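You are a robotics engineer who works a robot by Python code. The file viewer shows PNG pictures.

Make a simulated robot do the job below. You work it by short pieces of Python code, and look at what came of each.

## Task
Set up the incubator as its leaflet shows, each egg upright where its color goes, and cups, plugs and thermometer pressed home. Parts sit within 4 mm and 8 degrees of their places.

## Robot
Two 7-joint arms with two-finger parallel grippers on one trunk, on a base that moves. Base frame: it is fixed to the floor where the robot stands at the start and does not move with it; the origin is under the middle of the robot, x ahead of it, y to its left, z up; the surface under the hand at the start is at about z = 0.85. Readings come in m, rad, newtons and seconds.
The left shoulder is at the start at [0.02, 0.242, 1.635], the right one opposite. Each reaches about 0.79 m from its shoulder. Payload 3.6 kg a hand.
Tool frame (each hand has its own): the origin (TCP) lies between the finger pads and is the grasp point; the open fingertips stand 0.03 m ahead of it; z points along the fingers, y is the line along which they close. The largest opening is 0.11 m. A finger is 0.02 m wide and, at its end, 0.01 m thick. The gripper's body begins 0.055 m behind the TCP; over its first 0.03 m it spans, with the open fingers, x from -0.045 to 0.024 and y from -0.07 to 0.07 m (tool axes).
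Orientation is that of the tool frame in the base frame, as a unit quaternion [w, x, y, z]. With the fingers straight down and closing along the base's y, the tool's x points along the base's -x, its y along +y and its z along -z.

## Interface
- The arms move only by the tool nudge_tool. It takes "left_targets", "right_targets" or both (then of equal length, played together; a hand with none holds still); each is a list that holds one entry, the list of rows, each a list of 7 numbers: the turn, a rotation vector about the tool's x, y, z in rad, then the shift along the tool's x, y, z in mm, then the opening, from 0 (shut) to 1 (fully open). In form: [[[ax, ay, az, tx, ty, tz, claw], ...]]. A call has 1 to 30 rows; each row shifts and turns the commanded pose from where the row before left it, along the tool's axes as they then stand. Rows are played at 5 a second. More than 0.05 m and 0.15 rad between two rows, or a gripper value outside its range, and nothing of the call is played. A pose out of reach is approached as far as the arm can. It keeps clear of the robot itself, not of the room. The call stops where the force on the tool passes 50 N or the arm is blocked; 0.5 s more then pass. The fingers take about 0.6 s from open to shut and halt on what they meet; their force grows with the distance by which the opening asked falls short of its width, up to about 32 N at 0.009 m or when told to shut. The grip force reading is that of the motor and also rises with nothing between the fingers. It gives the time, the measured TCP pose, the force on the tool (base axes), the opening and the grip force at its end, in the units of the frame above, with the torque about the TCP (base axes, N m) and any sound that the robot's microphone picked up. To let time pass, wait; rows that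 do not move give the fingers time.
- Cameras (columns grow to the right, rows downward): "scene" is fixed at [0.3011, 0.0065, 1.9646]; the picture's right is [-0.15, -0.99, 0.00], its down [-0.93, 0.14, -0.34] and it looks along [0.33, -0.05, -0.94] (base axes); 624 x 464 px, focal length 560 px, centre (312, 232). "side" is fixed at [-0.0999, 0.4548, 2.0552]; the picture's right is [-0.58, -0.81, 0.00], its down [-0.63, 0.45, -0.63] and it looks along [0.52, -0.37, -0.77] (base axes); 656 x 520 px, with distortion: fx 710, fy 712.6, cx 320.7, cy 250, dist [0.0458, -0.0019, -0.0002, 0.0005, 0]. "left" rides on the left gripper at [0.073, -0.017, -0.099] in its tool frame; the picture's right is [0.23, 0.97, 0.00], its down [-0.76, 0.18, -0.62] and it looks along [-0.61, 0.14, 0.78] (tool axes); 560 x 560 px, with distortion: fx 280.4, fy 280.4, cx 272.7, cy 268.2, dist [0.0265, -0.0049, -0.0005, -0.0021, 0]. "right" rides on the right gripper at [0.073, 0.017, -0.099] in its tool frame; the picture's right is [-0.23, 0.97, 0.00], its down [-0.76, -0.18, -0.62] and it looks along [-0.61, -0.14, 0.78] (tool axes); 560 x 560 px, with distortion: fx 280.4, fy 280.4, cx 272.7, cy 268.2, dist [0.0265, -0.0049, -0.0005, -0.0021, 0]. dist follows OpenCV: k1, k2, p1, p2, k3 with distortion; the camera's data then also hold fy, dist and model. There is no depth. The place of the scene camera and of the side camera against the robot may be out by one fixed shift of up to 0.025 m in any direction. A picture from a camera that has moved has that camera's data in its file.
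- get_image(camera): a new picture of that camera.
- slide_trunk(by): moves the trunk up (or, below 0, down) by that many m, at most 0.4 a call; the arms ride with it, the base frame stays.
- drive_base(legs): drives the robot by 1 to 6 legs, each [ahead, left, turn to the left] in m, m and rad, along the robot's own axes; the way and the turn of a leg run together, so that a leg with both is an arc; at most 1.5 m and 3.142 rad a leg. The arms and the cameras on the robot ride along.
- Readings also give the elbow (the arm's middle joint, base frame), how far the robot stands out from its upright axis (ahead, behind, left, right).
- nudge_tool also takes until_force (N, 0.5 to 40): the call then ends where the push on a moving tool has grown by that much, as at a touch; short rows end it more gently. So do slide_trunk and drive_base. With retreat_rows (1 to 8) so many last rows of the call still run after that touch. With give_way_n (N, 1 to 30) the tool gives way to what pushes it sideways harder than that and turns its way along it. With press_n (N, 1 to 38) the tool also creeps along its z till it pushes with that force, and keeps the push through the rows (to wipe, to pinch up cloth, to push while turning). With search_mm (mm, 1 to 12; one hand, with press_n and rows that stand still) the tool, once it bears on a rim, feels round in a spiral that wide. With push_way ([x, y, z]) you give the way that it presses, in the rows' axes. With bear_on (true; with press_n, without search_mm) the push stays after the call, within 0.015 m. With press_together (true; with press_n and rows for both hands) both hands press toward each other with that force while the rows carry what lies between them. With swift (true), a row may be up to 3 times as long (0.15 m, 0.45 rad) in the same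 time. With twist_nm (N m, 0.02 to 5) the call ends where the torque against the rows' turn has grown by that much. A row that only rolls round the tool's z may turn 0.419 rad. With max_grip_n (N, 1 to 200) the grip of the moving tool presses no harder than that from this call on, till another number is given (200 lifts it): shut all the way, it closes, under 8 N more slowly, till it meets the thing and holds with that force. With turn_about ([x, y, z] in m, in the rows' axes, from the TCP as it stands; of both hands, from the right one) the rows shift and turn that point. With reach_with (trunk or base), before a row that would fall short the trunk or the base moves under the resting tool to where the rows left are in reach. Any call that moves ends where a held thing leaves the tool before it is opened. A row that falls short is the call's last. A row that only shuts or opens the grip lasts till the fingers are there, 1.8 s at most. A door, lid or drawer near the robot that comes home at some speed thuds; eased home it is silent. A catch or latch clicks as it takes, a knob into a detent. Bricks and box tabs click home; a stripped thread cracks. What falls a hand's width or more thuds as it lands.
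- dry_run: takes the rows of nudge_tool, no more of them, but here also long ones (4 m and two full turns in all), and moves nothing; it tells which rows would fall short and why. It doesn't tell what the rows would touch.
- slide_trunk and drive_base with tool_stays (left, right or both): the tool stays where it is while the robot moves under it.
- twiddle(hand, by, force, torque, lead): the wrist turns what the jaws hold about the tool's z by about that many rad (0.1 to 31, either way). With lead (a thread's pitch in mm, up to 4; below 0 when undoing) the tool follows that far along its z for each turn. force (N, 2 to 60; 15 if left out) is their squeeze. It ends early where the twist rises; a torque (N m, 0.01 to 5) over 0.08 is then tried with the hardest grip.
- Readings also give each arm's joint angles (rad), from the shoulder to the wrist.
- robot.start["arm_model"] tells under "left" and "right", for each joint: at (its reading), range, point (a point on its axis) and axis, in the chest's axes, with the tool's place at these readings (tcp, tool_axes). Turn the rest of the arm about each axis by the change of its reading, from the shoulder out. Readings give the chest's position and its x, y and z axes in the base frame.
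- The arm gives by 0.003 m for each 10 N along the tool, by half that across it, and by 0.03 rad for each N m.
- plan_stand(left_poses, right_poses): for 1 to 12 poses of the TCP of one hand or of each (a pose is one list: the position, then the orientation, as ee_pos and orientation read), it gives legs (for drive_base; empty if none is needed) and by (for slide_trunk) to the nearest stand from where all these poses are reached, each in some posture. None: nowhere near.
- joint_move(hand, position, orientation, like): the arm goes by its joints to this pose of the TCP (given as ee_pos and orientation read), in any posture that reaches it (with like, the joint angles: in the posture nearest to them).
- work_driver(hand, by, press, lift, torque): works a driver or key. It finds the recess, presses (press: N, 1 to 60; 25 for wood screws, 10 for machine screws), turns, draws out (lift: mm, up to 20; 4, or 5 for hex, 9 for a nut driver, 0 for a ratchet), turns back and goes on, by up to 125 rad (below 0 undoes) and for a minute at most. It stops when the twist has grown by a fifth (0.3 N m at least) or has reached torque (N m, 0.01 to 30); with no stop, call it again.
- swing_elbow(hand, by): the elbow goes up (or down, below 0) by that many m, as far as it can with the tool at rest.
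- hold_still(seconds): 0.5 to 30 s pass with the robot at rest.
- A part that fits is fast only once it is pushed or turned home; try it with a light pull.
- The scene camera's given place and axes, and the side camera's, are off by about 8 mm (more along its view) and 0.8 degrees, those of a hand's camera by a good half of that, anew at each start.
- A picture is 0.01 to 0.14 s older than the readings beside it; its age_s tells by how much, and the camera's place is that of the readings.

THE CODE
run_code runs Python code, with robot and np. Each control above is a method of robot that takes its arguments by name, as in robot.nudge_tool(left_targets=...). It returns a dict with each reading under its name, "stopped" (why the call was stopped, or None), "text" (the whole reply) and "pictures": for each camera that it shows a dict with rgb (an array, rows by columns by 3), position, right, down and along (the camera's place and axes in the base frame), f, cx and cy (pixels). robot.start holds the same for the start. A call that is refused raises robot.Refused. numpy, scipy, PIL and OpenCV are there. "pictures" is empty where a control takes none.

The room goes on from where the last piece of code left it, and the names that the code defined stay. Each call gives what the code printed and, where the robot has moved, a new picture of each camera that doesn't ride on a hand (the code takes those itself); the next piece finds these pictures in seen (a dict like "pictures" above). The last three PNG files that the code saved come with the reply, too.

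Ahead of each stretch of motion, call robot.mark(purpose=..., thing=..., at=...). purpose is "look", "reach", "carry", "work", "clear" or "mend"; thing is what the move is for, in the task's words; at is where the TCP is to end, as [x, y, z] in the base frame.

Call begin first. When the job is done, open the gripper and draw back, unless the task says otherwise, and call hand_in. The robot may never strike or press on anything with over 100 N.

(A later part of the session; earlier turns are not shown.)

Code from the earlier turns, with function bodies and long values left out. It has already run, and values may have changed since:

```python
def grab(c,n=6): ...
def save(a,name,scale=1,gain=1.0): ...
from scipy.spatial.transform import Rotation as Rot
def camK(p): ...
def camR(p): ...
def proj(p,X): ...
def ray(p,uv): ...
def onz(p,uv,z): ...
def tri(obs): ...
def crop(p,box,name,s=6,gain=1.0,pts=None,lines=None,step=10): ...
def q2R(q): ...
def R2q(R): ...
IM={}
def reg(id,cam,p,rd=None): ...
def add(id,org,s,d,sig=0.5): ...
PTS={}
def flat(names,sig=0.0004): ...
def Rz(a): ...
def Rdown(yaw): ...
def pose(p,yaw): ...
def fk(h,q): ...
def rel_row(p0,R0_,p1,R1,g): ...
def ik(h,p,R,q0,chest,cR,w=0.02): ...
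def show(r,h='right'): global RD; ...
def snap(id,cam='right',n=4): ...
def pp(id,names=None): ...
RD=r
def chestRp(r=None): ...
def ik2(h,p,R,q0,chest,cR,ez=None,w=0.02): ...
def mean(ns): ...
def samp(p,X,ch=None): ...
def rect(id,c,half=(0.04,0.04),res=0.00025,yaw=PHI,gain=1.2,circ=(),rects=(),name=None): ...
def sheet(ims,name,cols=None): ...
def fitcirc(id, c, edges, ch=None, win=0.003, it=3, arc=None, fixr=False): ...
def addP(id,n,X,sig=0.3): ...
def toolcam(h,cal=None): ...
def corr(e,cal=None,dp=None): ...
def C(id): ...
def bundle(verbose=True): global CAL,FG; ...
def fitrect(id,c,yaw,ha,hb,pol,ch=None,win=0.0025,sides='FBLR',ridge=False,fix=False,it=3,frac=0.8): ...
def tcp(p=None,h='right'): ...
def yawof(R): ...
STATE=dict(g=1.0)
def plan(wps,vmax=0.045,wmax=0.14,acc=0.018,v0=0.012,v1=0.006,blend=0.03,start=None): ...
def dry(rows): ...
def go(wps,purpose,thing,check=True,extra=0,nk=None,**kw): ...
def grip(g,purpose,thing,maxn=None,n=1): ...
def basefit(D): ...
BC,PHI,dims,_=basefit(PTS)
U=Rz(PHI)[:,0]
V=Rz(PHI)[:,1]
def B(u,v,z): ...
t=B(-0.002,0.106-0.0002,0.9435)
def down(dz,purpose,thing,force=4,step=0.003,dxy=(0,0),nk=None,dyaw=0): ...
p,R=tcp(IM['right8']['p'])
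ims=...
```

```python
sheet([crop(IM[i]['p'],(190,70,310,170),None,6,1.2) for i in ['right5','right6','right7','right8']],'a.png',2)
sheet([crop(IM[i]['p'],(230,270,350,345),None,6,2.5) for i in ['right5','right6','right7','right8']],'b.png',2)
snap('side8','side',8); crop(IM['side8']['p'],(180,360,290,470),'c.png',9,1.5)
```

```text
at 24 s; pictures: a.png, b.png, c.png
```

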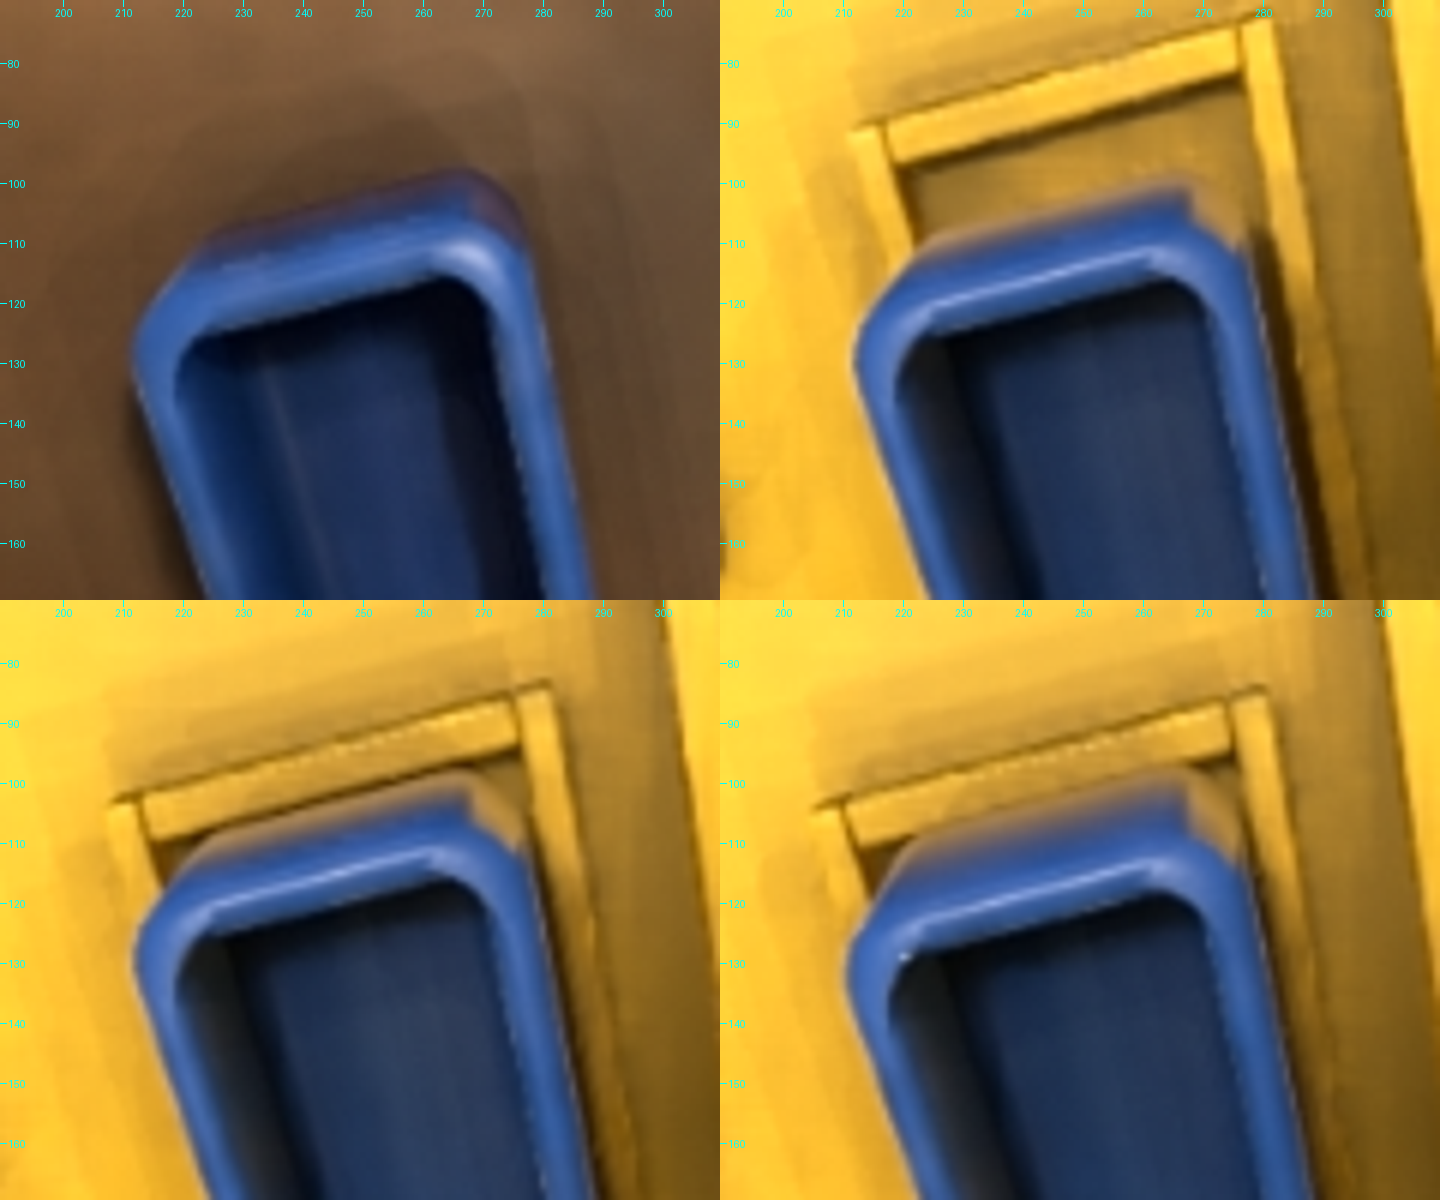

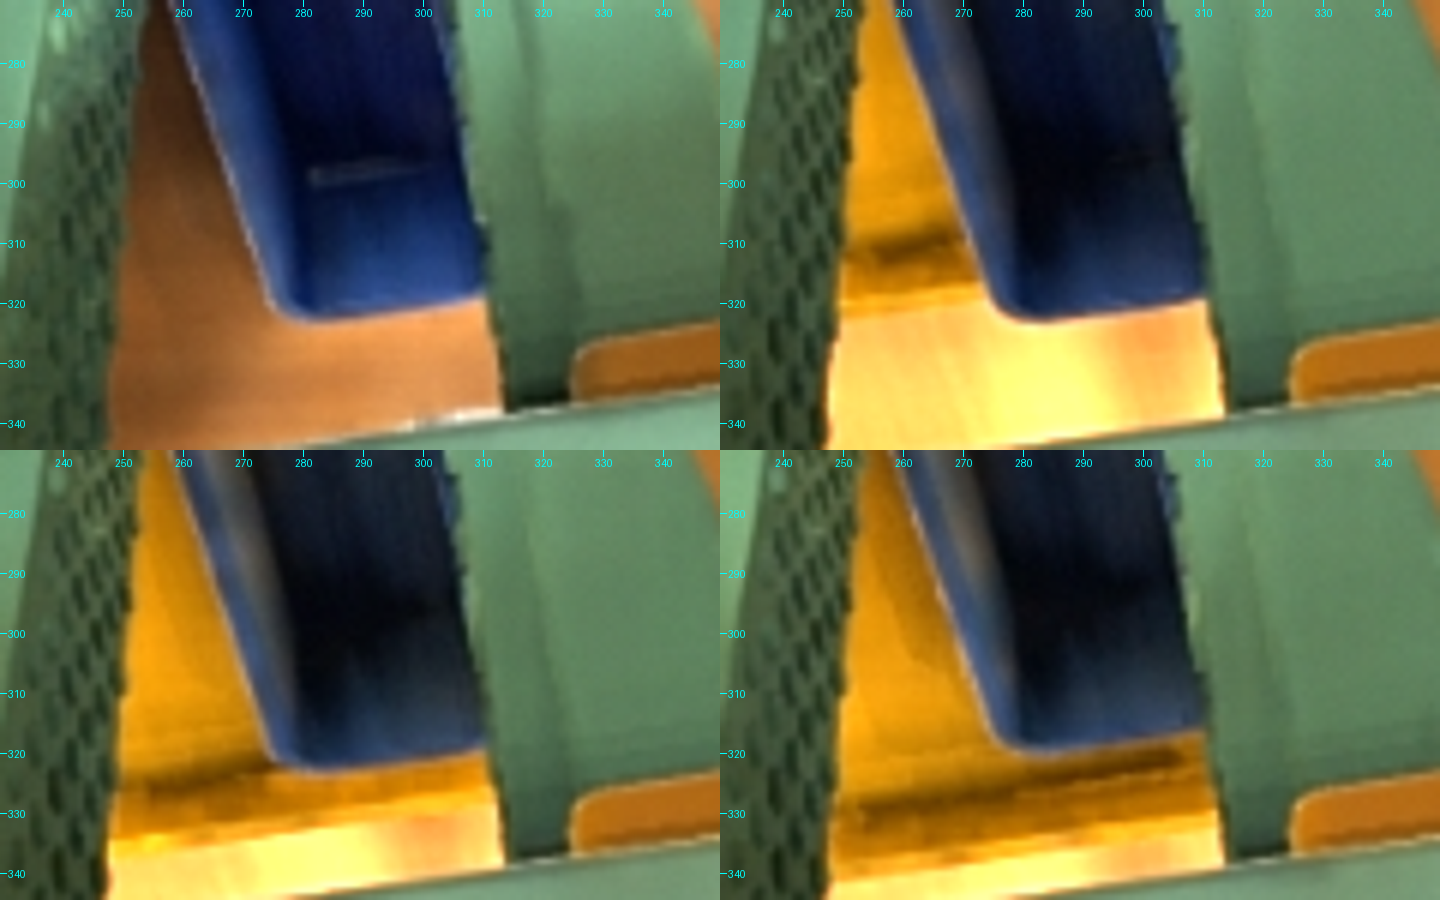

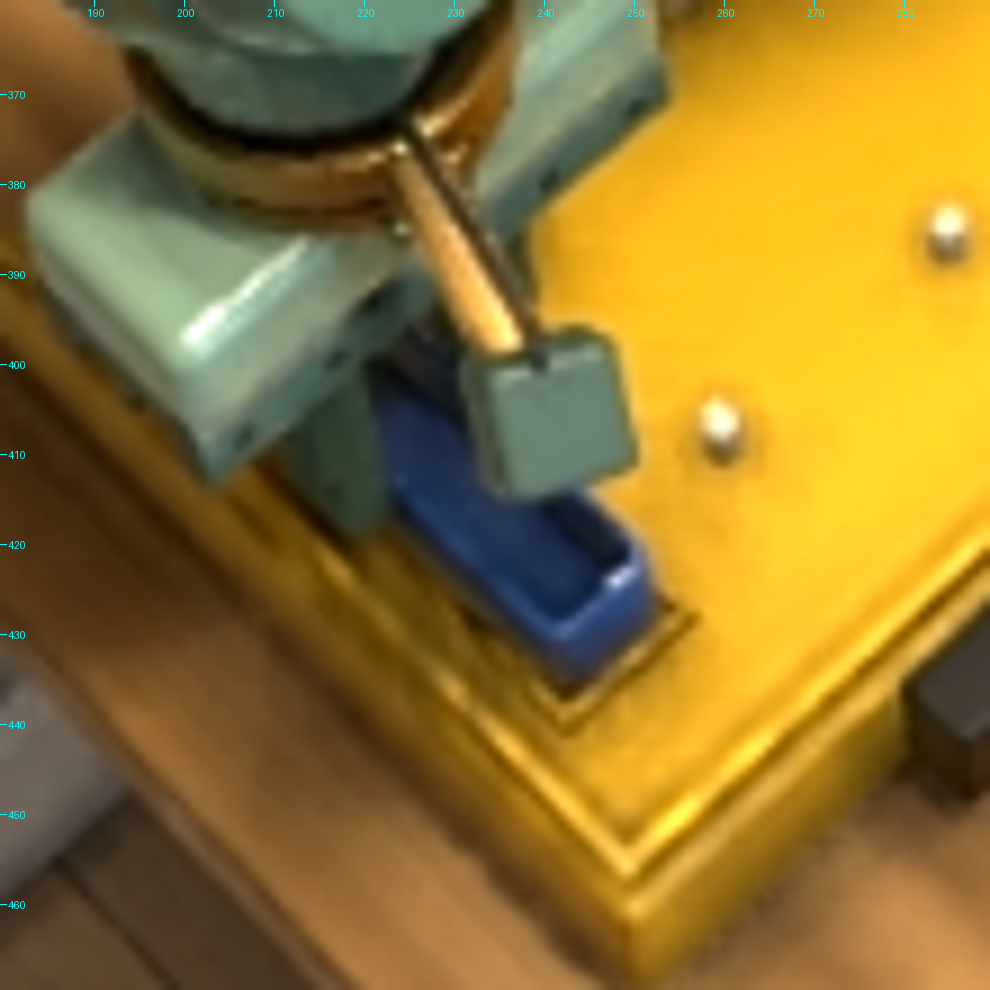

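```python
r=down(0.007,'carry','first water trough',force=8,step=0.0012,dxy=0.0013*U[:2])
snap('right9'); p,R=tcp(IM['right9']['p'])
ims=[rect('right9',B(0,0.106,0.8955),(0.075,0.03),res=0.00015,yaw=PHI,rects=[(0.061,0.014),(0.064,0.017)],gain=1.),
     rect('right9',B(0,0.106,0.9125),(0.075,0.03),res=0.00015,yaw=PHI,rects=[(0.060,0.013)],gain=1.8)]
sheet(ims,'a.png')
sheet([crop(IM[i]['p'],(190,70,310,170),None,6,1.2) for i in ['right8','right9']]+[crop(IM[i]['p'],(230,270,350,345),None,6,2.5) for i in ['right8','right9']],'b.png',2)
```

```text
t 25.2 stop stopped in row 5 (right hand): the force on the tool changed by as much as was asked; the commanded pose now lies on the row's line, as far along as the tool got | p [0.4665 0.2572 0.9403] yaw 9.63 tilt 0.11 F [0.4, -0.4, 1.8] T [0.02, -0.07, 0.03] w 0.0252 gf 18.4 q [0.974, 0.264, -0.731, 0.963, 1.363, -1.991, 1.972] elb [0.4212, -0.0279, 1.1346] chest [0.0237, -0.1323, 1.306]
   right joints allow a turn about the tool's z of : [1.047, -4.887]
   stopped in row 5 (right hand) : the force on the tool changed by as much as was asked; the commanded pose now lies on the row's line, as far along as the tool got
   cam tcp [0.467  0.2558 0.9385] yaw 9.48
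at 25 s; pictures: scene, side, a.png, b.png
```

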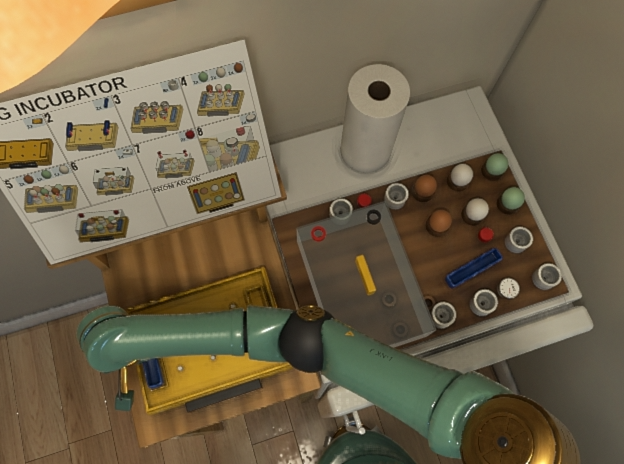

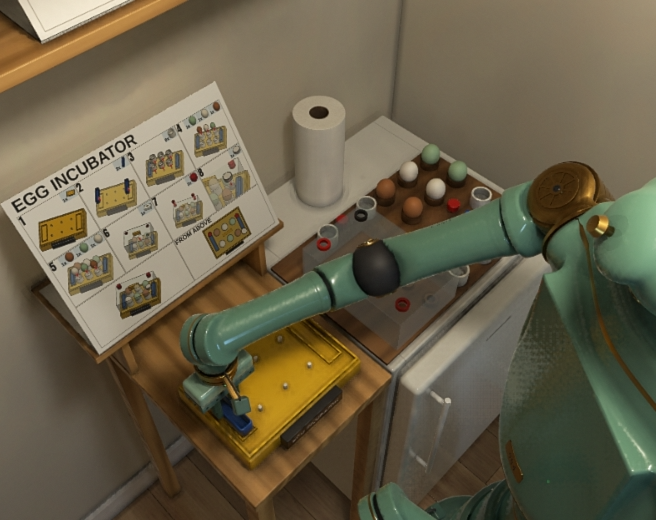

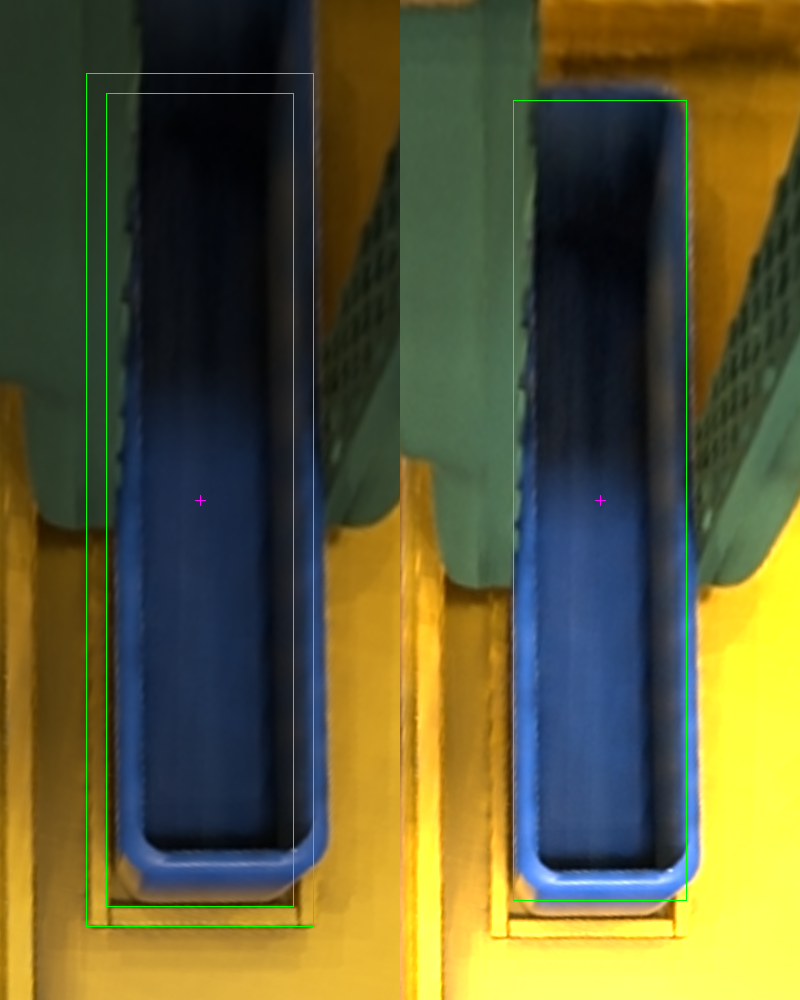

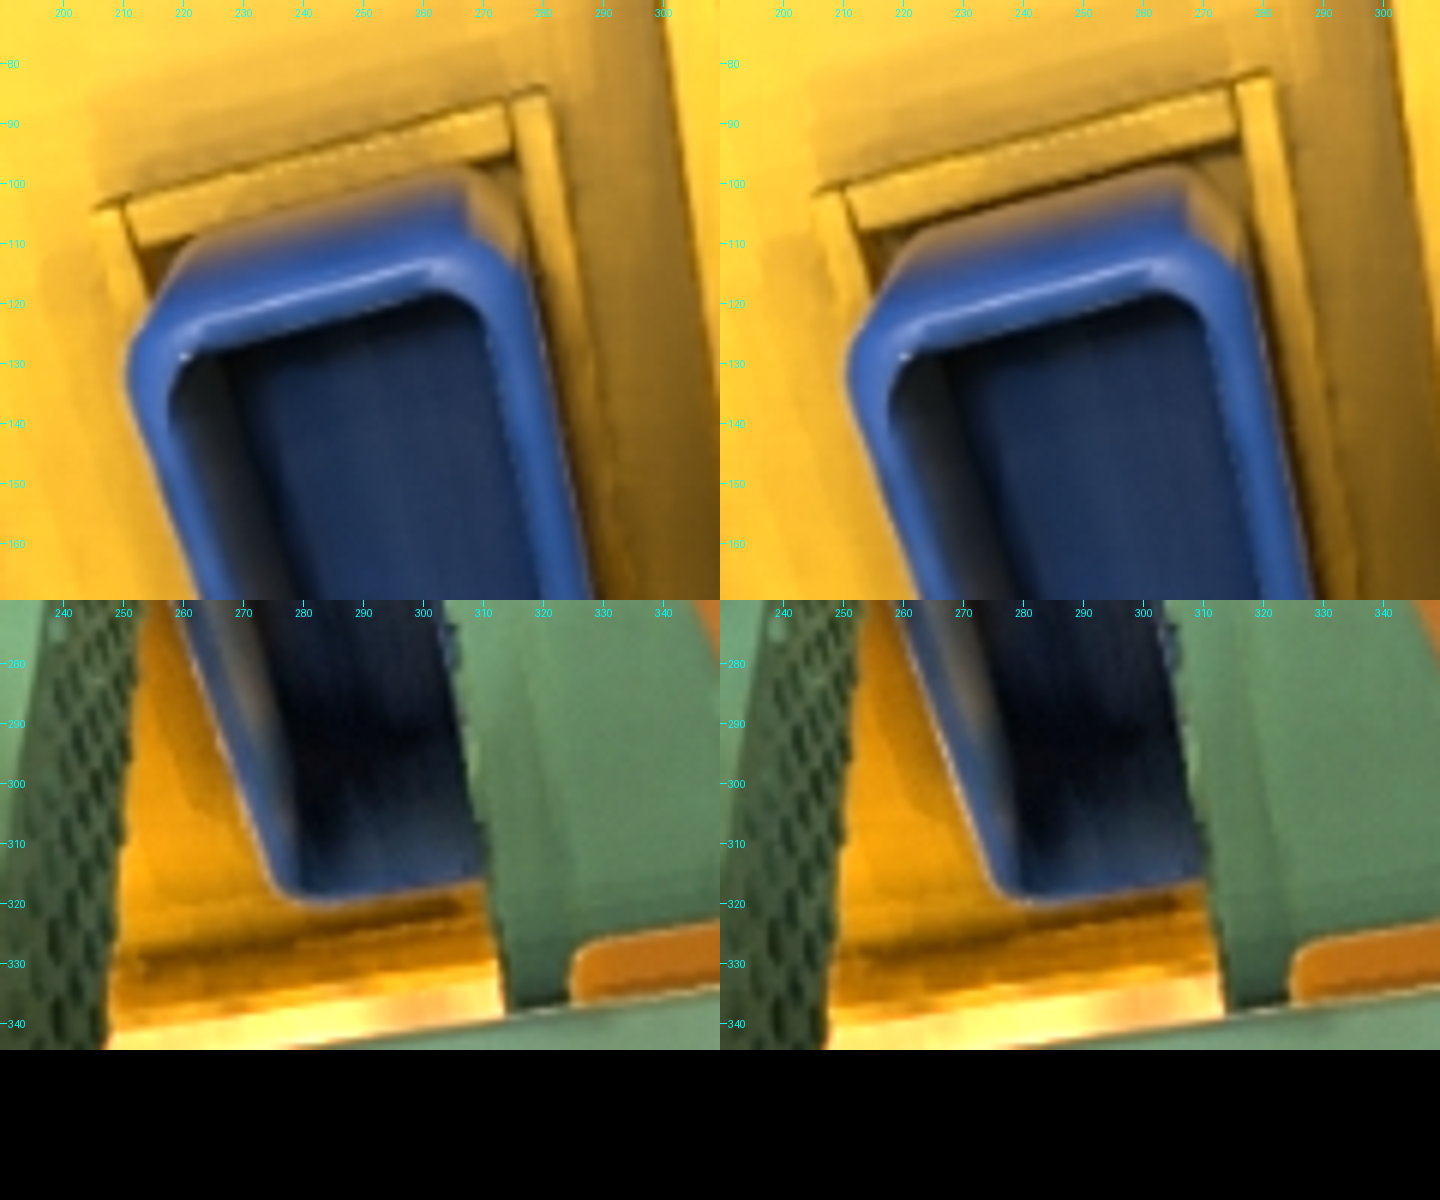

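```python
r=down(0.007,'carry','first water trough',force=8,step=0.0012,dxy=0.0003*U[:2]+0.0006*V[:2],dyaw=-0.35)
snap('right10'); p,R=tcp(IM['right10']['p'])
sheet([crop(IM[i]['p'],(190,70,310,170),None,6,1.2) for i in ['right9','right10']]+[crop(IM[i]['p'],(230,270,350,345),None,6,2.5) for i in ['right9','right10']],'b.png',2)
```

```text
t 26.7 stop None | p [0.4675 0.2576 0.9362] yaw 9.52 tilt 0.47 F [-1.5, 0.7, 8.6] T [0.01, -0.17, -0.03] w 0.0252 gf 18.2 q [0.976, 0.258, -0.737, 0.946, 1.344, -1.97, 1.96] elb [0.4206, -0.0268, 1.1352] chest [0.0251, -0.1334, 1.3073]
   right joints allow a turn about the tool's z of : [1.047, -4.887]
   cam tcp [0.4672 0.2563 0.9362] yaw 9.38
at 27 s; pictures: scene, side, b.png
```

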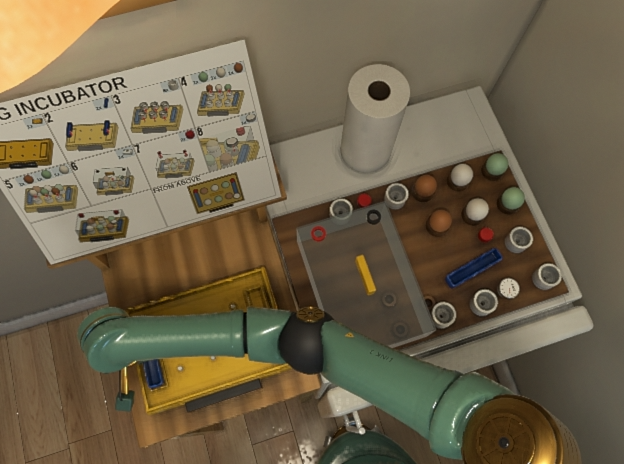

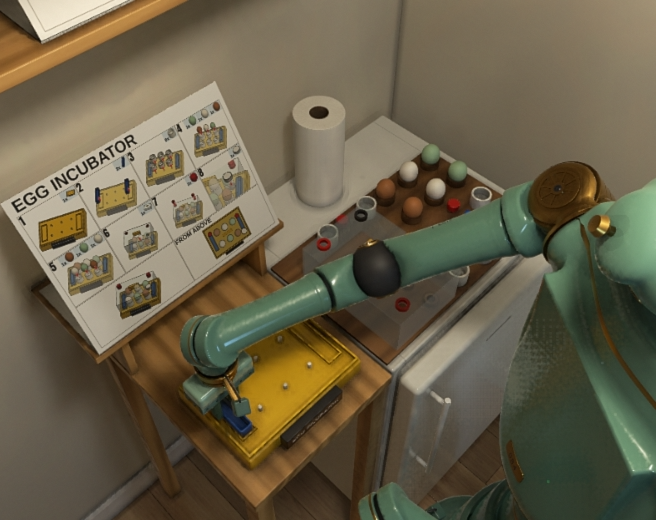

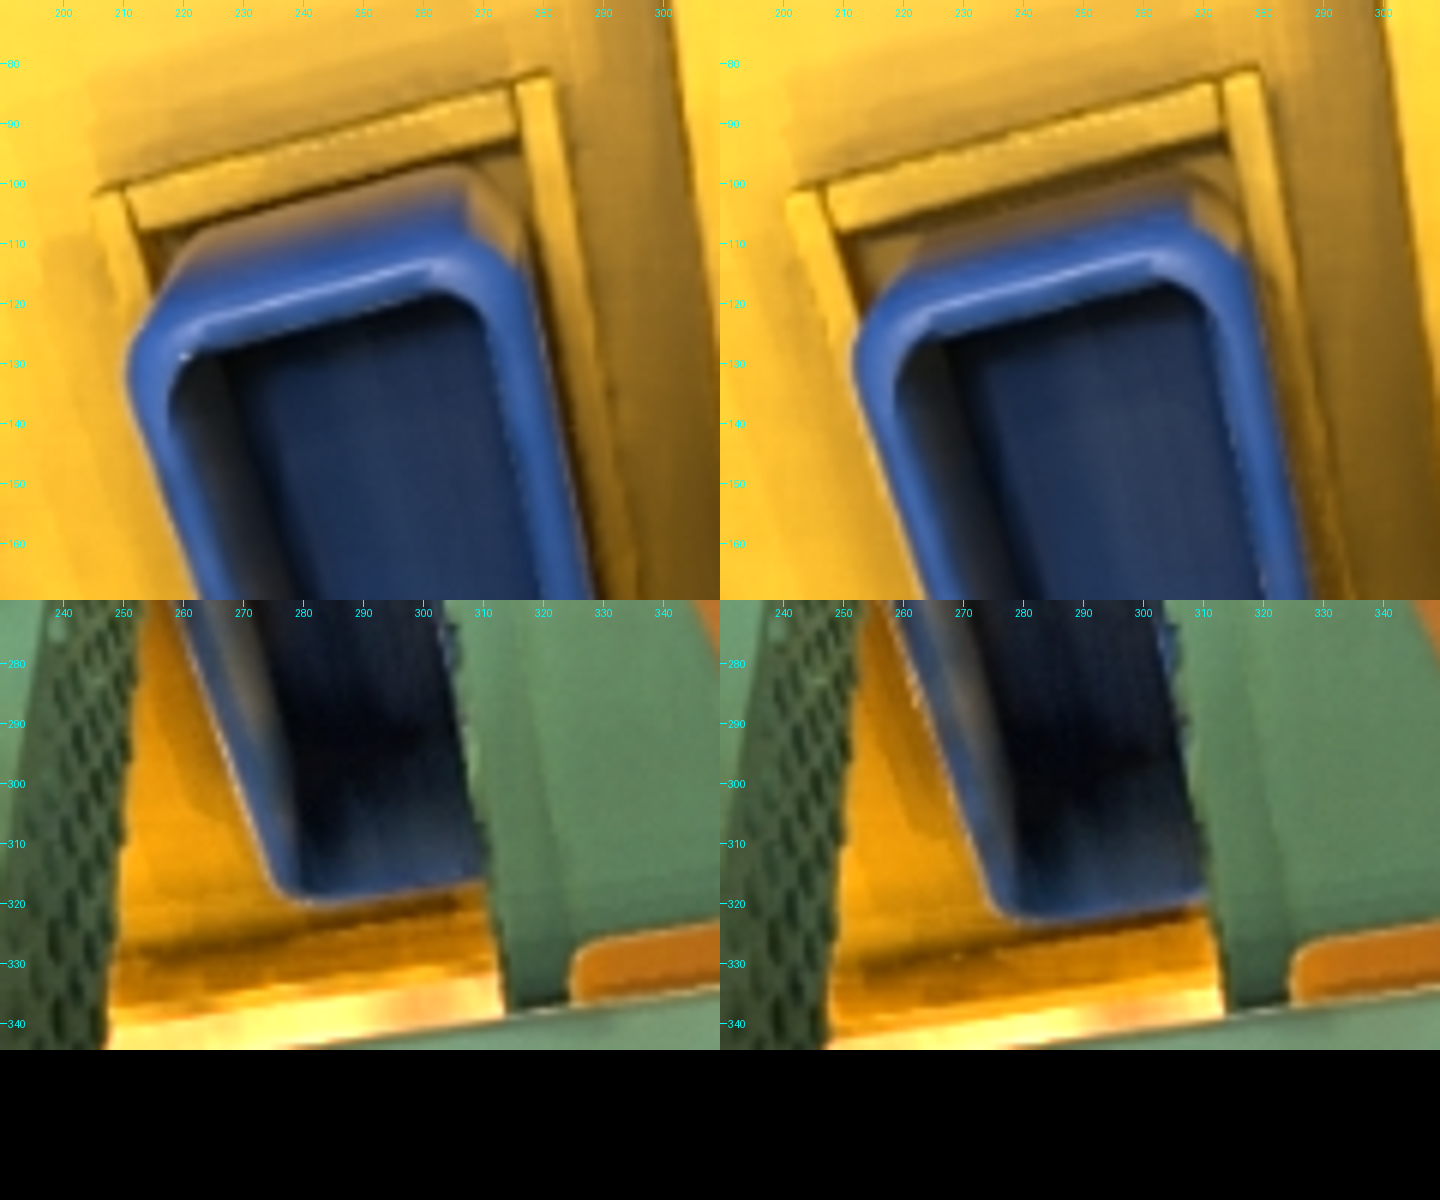

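```python
def meas():
    p,R=tcp(); p2=np.array(RD['right_ee_pos']); R2=q2R(RD['right_orientation'])
    return (p+p2)/2, Rot.from_matrix([R,R2]).mean().as_matrix()
CMD=dict(p=np.array([0.4674,0.2569,0.9336]),R=Rdown(9.2))
def apply_rows(p,R,rows):
    for w in rows:
        p=p+R@np.array(w[3:6])/1000; R=R@Rot.from_rotvec(w[:3]).as_matrix()
    return p,R
def upd(r,rows,k=0.3,contact=False):
    p,R=apply_rows(CMD['p'],CMD['R'],rows); pm,Rm=meas(); F=np.array(r['right_contact_force'])
    if contact or r['stopped']:
        p[2]=pm[2]-(F[2]*0.0003 if abs(F[2])>2.5 else 0)
        if np.linalg.norm(p[:2]-pm[:2])>0.0025: p[:2]=pm[:2]
    elif np.linalg.norm(F)<3:
        if np.linalg.norm(pm-p)>0.004: k=1
        p=p+k*(pm-p); R=R@Rot.from_rotvec(k*Rot.from_matrix(R.T@Rm).as_rotvec()).as_matrix()
    CMD['p'],CMD['R']=p,R
    print('   meas',pm.round(4),'yaw %.2f'%yawof(Rm),'tilt',np.degrees(Rm[:2,2]).round(2),'| cmd est',p.round(4),'%.2f'%yawof(R))
def go(wps,purpose,thing,check=True,pre=(),post=(),nk=None,**kw):
    st=apply_rows(CMD['p'],CMD['R'],pre)
    if pre: STATE['g']=pre[-1][6]
    rows,Q=plan(wps,start=st,**kw)
    rows=list(pre)+rows+list(post)
    assert len(rows)<=30,len(rows)
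    if check:
        t=dry(rows)
        if 'short' in t: print('DRY:',t); raise RuntimeError('dry run falls short')
    robot.mark(purpose=purpose,thing=thing,at=[float(x) for x in Q[-1,:3]])
    r=robot.nudge_tool(right_targets=[rows],**(nk or {}))
    STATE['g']=rows[-1][6]; STATE['yaw']=Q[-1,3]
    show(r); upd(r,rows); return r
def down(dz,purpose,thing,force=7,step=0.002,dxy=(0,0),nk=None,dyaw=0,first=None):
    p,R=CMD['p'],CMD['R']; rows=[]
    steps=[] if first is None else list(first)
    rem=dz-sum(steps); n=int(np.ceil(rem/step-1e-6)); steps+=[rem/n]*n
    for i,s in enumerate(steps):
        d=np.array([dxy[0] if i==0 else 0,dxy[1] if i==0 else 0,-s])
        rows.append([0.,0.,float(-np.radians(dyaw)) if i==0 else 0.]+[float(x) for x in R.T@d*1000]+[STATE['g']])
    robot.mark(purpose=purpose,thing=thing,at=[float(x) for x in p+[dxy[0],dxy[1],-dz]])
    r=robot.nudge_tool(right_targets=[rows],until_force=force,**(nk or {})); show(r); upd(r,rows,contact=True); return r
def show(r,h='right'):
    global RD
    RD=r
    print('t',r['t'],'stop',r['stopped'] and r['stopped'][:90],'| p',r[h+'_ee_pos'],'F',r[h+'_contact_force'],'T',r[h+'_wrist_torque'],'w',r[h+'_grip_width'],'gf',r[h+'_grip_force'],'q',np.round(r[h+'_joint angles'],2).tolist(),'elb',np.round(r[h+'_elbow'],3).tolist())
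    known=set(robot.start.keys())
    for k in r:
        if k not in known and not k.startswith(('right joints allow','left_mean','stopped in')): print('  ',k,':',r[k])
r=grip(0.040,'clear','first water trough')
tB=np.array([0.5452,-0.3787,0.8825])
for id in ['right2','right3']: print(fitrect(id,tB,-69,0.0585,0.0115,1,ch=(0,0.5,0.5),ridge=True))
p=CMD['p']
wp=[([p[0],p[1],0.99],9.2,None),([0.55,-0.05,1.03],-10,None),([0.56,-0.25,1.03],-45,None),([tB[0],tB[1],0.99],-69.1,None),([tB[0],tB[1],0.94],-69.1,None)]
rows,Q=plan(wp,start=(CMD['p'],CMD['R'])); print(len(rows),dry(rows))
```

```text
t 27.7 stop None | p [0.4673, 0.2582, 0.9358] F [-0.5, 0.0, -0.7] T [0.0, -0.03, 0.01] w 0.0399 gf 0.1 q [0.97, 0.26, -0.74, 0.95, 1.34, -1.97, 1.96] elb [0.42, -0.028, 1.134]
   right_mean force : [0.22, -0.11, 0.63]
(array([ 0.54533582, -0.37893121,  0.8825    ]), np.float64(-69.11126196874787), np.float64(0.05878436892898761), np.float64(0.011524627340715904), np.float64(0.10659197557254252), 104)
(array([ 0.54510378, -0.37881251,  0.8825    ]), np.float64(-69.13852266334774), np.float64(0.0584035975117305), np.float64(0.011632428926713073), np.float64(0.09547846001210433), 104)
20 every row is in reach
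at 28 s; pictures: scene, side
```

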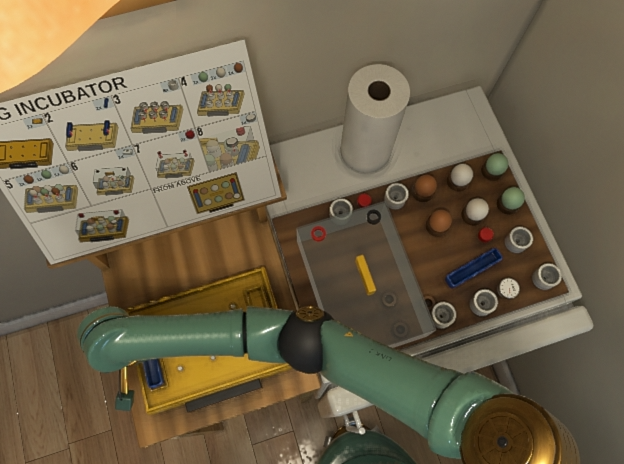

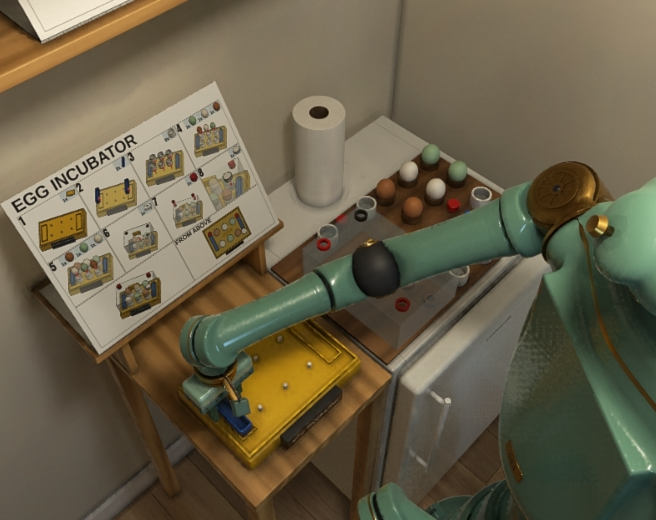

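```python
CMD['p'][2]=0.935
wp[-1]=([tB[0],tB[1],0.902],-69.1,None)
r=go(wp,'reach','second water trough')
snap('right11'); snap('scene11','scene')
p,R=tcp(IM['right11']['p'])
c,y,ha,hb,e,m=fitrect('right11',tB,-69.1,0.0585,0.0115,1,ch=(0,0.5,0.5),ridge=True); print(c,y,ha,hb,e,'in hand',R.T@(c-p)*1000)
sheet([rect('right11',[p[0],p[1],0.8825],(0.07,0.035),res=0.00015,yaw=yawof(R),rects=[(0.06,0.013)],gain=1.6),rect('scene11',B(0,0.106,0.9135),(0.07,0.035),res=0.00015,yaw=PHI,rects=[(0.06,0.013)],gain=1.6)],'a.png')
```

```text
t 33.1 stop None | p [0.5442, -0.3784, 0.9003] F [0.2, 0.2, 0.6] T [0.02, 0.04, 0.01] w 0.0399 gf 0.0 q [-0.07, 1.89, -1.47, 1.9, 1.74, 0.04, 2.14] elb [0.524, -0.361, 1.38]
   meas [ 0.5435 -0.3785  0.8998] yaw -69.24 tilt [-0.16  0.08] | cmd est [ 0.5447 -0.3786  0.9013] -69.14
[ 0.54457839 -0.37884267  0.8825    ] -69.4657850223536 0.058956113604845296 0.011546013892682882 0.09515089955978474 in hand [-0.88079563  1.71700799 16.82694843]
at 33 s; pictures: scene, side, a.png
```

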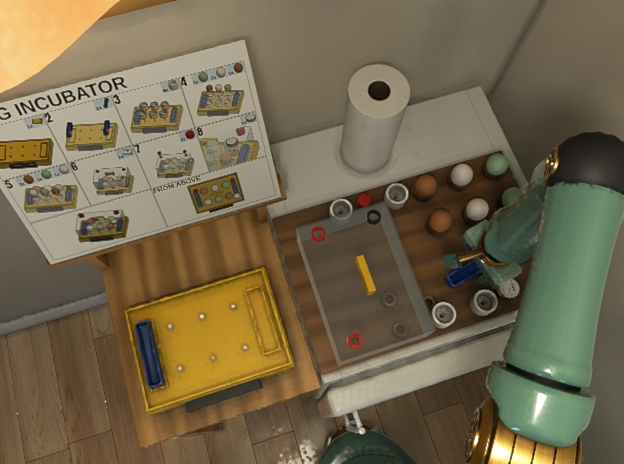

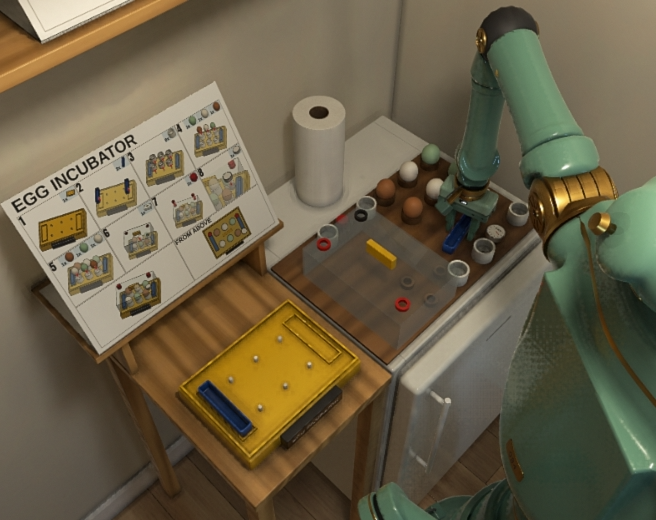

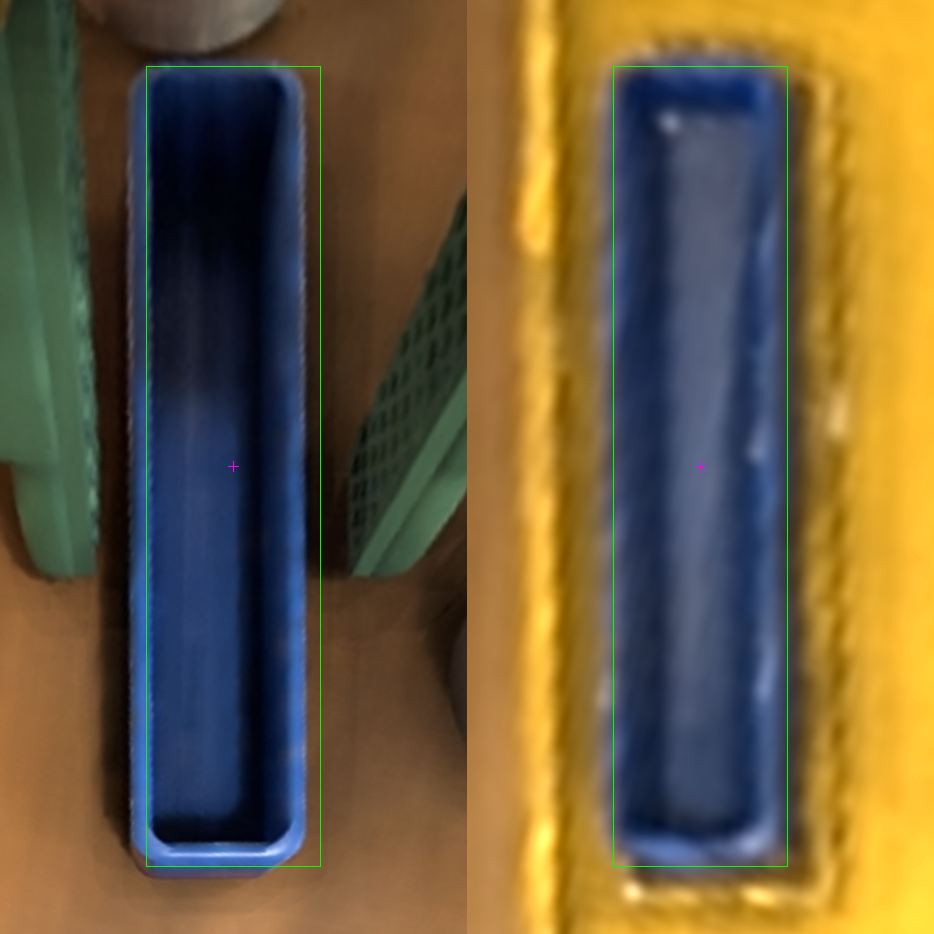

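```python
def gripmove(g,d,purpose,thing,maxn=None,n=1):
    rows=[[0.,0.,0.]+[float(x) for x in CMD['R'].T@np.array(d)*1000]+[STATE['g']]] if d is not None else []
    rows+=[[0.]*6+[g/0.11]]*n
    robot.mark(purpose=purpose,thing=thing,at=[float(x) for x in CMD['p']+(0 if d is None else np.array(d))])
    kw={} if maxn is None else dict(max_grip_n=maxn)
    r=robot.nudge_tool(right_targets=[rows],**kw); STATE['g']=g/0.11; show(r); upd(r,rows); return r
r=gripmove(0,CMD['R']@np.array([0,0.0012,-0.002]),'reach','second water trough',25)
snap('right12'); p,R=tcp(IM['right12']['p']); pm,_=meas()
zt=p[2]-(pm[2]-0.8825)
c,y,ha,hb,e,m=fitrect('right12',[p[0],p[1],zt],-69.1,0.0585,0.0115,1,ch=(0,0.5,0.5),ridge=True); offB=R.T@(c-p); print(c,y,ha,hb,e,'in hand',offB*1000)
t=B(-0.001,-0.106,0.95)
p=CMD['p']
wp=[([p[0],p[1],1.0],None,None),([0.56,-0.27,1.04],-40,None),([0.54,-0.08,1.04],-5,None),([t[0],t[1],1.0],PHI,None),(t,PHI,None)]
rows,Q=plan(wp,start=(CMD['p'],CMD['R'])); print(Q.round(3),dry(rows))
```

```text
t 34.4 stop None | p [0.5447, -0.3786, 0.9013] F [-0.6, 0.4, 0.8] T [0.02, 0.01, 0.02] w 0.0253 gf 23.9 q [-0.1, 1.9, -1.44, 1.9, 1.68, 0.05, 2.21] elb [0.524, -0.356, 1.38]
   meas [ 0.545  -0.3789  0.9014] yaw -69.23 tilt [-0.05  0.01] | cmd est [ 0.5456 -0.3784  0.9028] -69.17
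[ 0.54524524 -0.38055387  0.88257056] -69.64859765189021 0.059625223253890317 0.011747495447788586 0.10752929251788956 in hand [-1.31822209 -0.46691434 18.86998198]
[[ 5.4600e-01 -3.7800e-01  9.1400e-01 -6.9169e+01  0.0000e+00]
 [ 5.4600e-01 -3.7800e-01  9.4300e-01 -6.9169e+01  0.0000e+00]
 [ 5.4600e-01 -3.7700e-01  9.8600e-01 -6.8681e+01  0.0000e+00]
 [ 5.4900e-01 -3.5200e-01  1.0100e+00 -6.1937e+01  0.0000e+00]
 [ 5.5300e-01 -3.2300e-01  1.0200e+00 -5.4258e+01  0.0000e+00]
 [ 5.5700e-01 -2.9400e-01  1.0310e+00 -4.6579e+01  0.0000e+00]
 [ 5.5800e-01 -2.6300e-01  1.0390e+00 -3.8900e+01  0.0000e+00]
 [ 5.5500e-01 -2.2200e-01  1.0400e+00 -3.1221e+01  0.0000e+00]
 [ 5.5100e-01 -1.8100e-01  1.0400e+00 -2.3542e+01  0.0000e+00]
 [ 5.4600e-01 -1.3900e-01  1.0400e+00 -1.5863e+01  0.0000e+00]
 [ 5.4200e-01 -9.7000e-02  1.0400e+00 -8.2290e+00  0.0000e+00]
 [ 5.3300e-01 -5.6000e-02  1.0320e+00 -2.2820e+00  0.0000e+00]
 [ 5.2100e-01 -1.6000e-02  1.0200e+00  2.1590e+00  0.0000e+00]
 [ 5.0900e-01  2.3000e-02  1.0070e+00  6.5810e+00  0.0000e+00]
 [ 5.0100e-01  4.7000e-02  9.7900e-01  9.2350e+00  0.0000e+00]
 [ 5.0100e-01  4.7000e-02  9.5600e-01  9.2570e+00  0.0000e+00]
 [ 5.0100e-01  4.7000e-02  9.5000e-01  9.2570e+00  0.0000e+00]] every row is in reach
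at 34 s; pictures: scene, side
```

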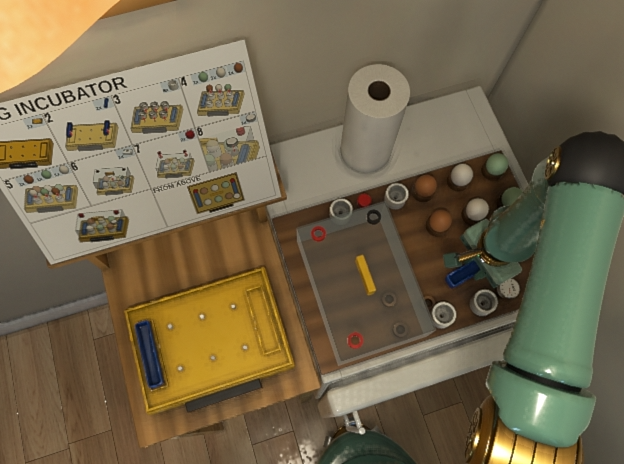

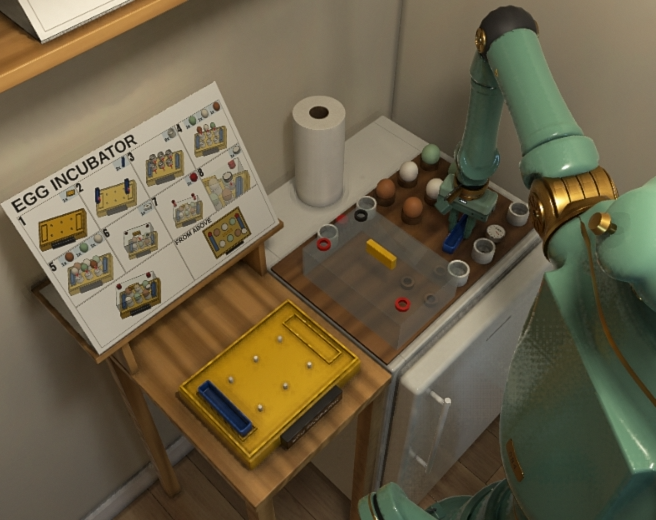

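```python
np.set_printoptions(suppress=True)
wp[-1]=(B(-0.001,-0.106,0.9435),PHI,None)
r=go(wp,'carry','second water trough')
snap('right13'); p,R=tcp(IM['right13']['p'])
ims=[rect('right13',B(0,-0.106,0.896),(0.075,0.03),res=0.00015,yaw=PHI,rects=[(0.061,0.014),(0.064,0.017)],gain=1.),
     rect('right13',B(0,-0.106,p[2]-0.0185),(0.075,0.03),res=0.00015,yaw=PHI,rects=[(0.060,0.013)],gain=1.8)]
sheet(ims,'a.png')
crop(IM['right13']['p'],(0,0,560,400),'b.png',3,1.0,pts=pp('right13'),step=20)
```

```text
t 38.4 stop None | p [0.5019, 0.0483, 0.9419] F [0.2, 0.3, 0.5] T [0.04, 0.04, 0.0] w 0.0253 gf 23.7 q [0.42, 0.84, -0.5, 1.83, 1.63, -2.11, 2.18] elb [0.492, -0.24, 1.111]
   meas [0.5015 0.0483 0.942 ] yaw 9.29 tilt [-0.07  0.25] | cmd est [0.5014 0.0475 0.9431] 9.27
at 38 s; pictures: scene, side, a.png, b.png
```

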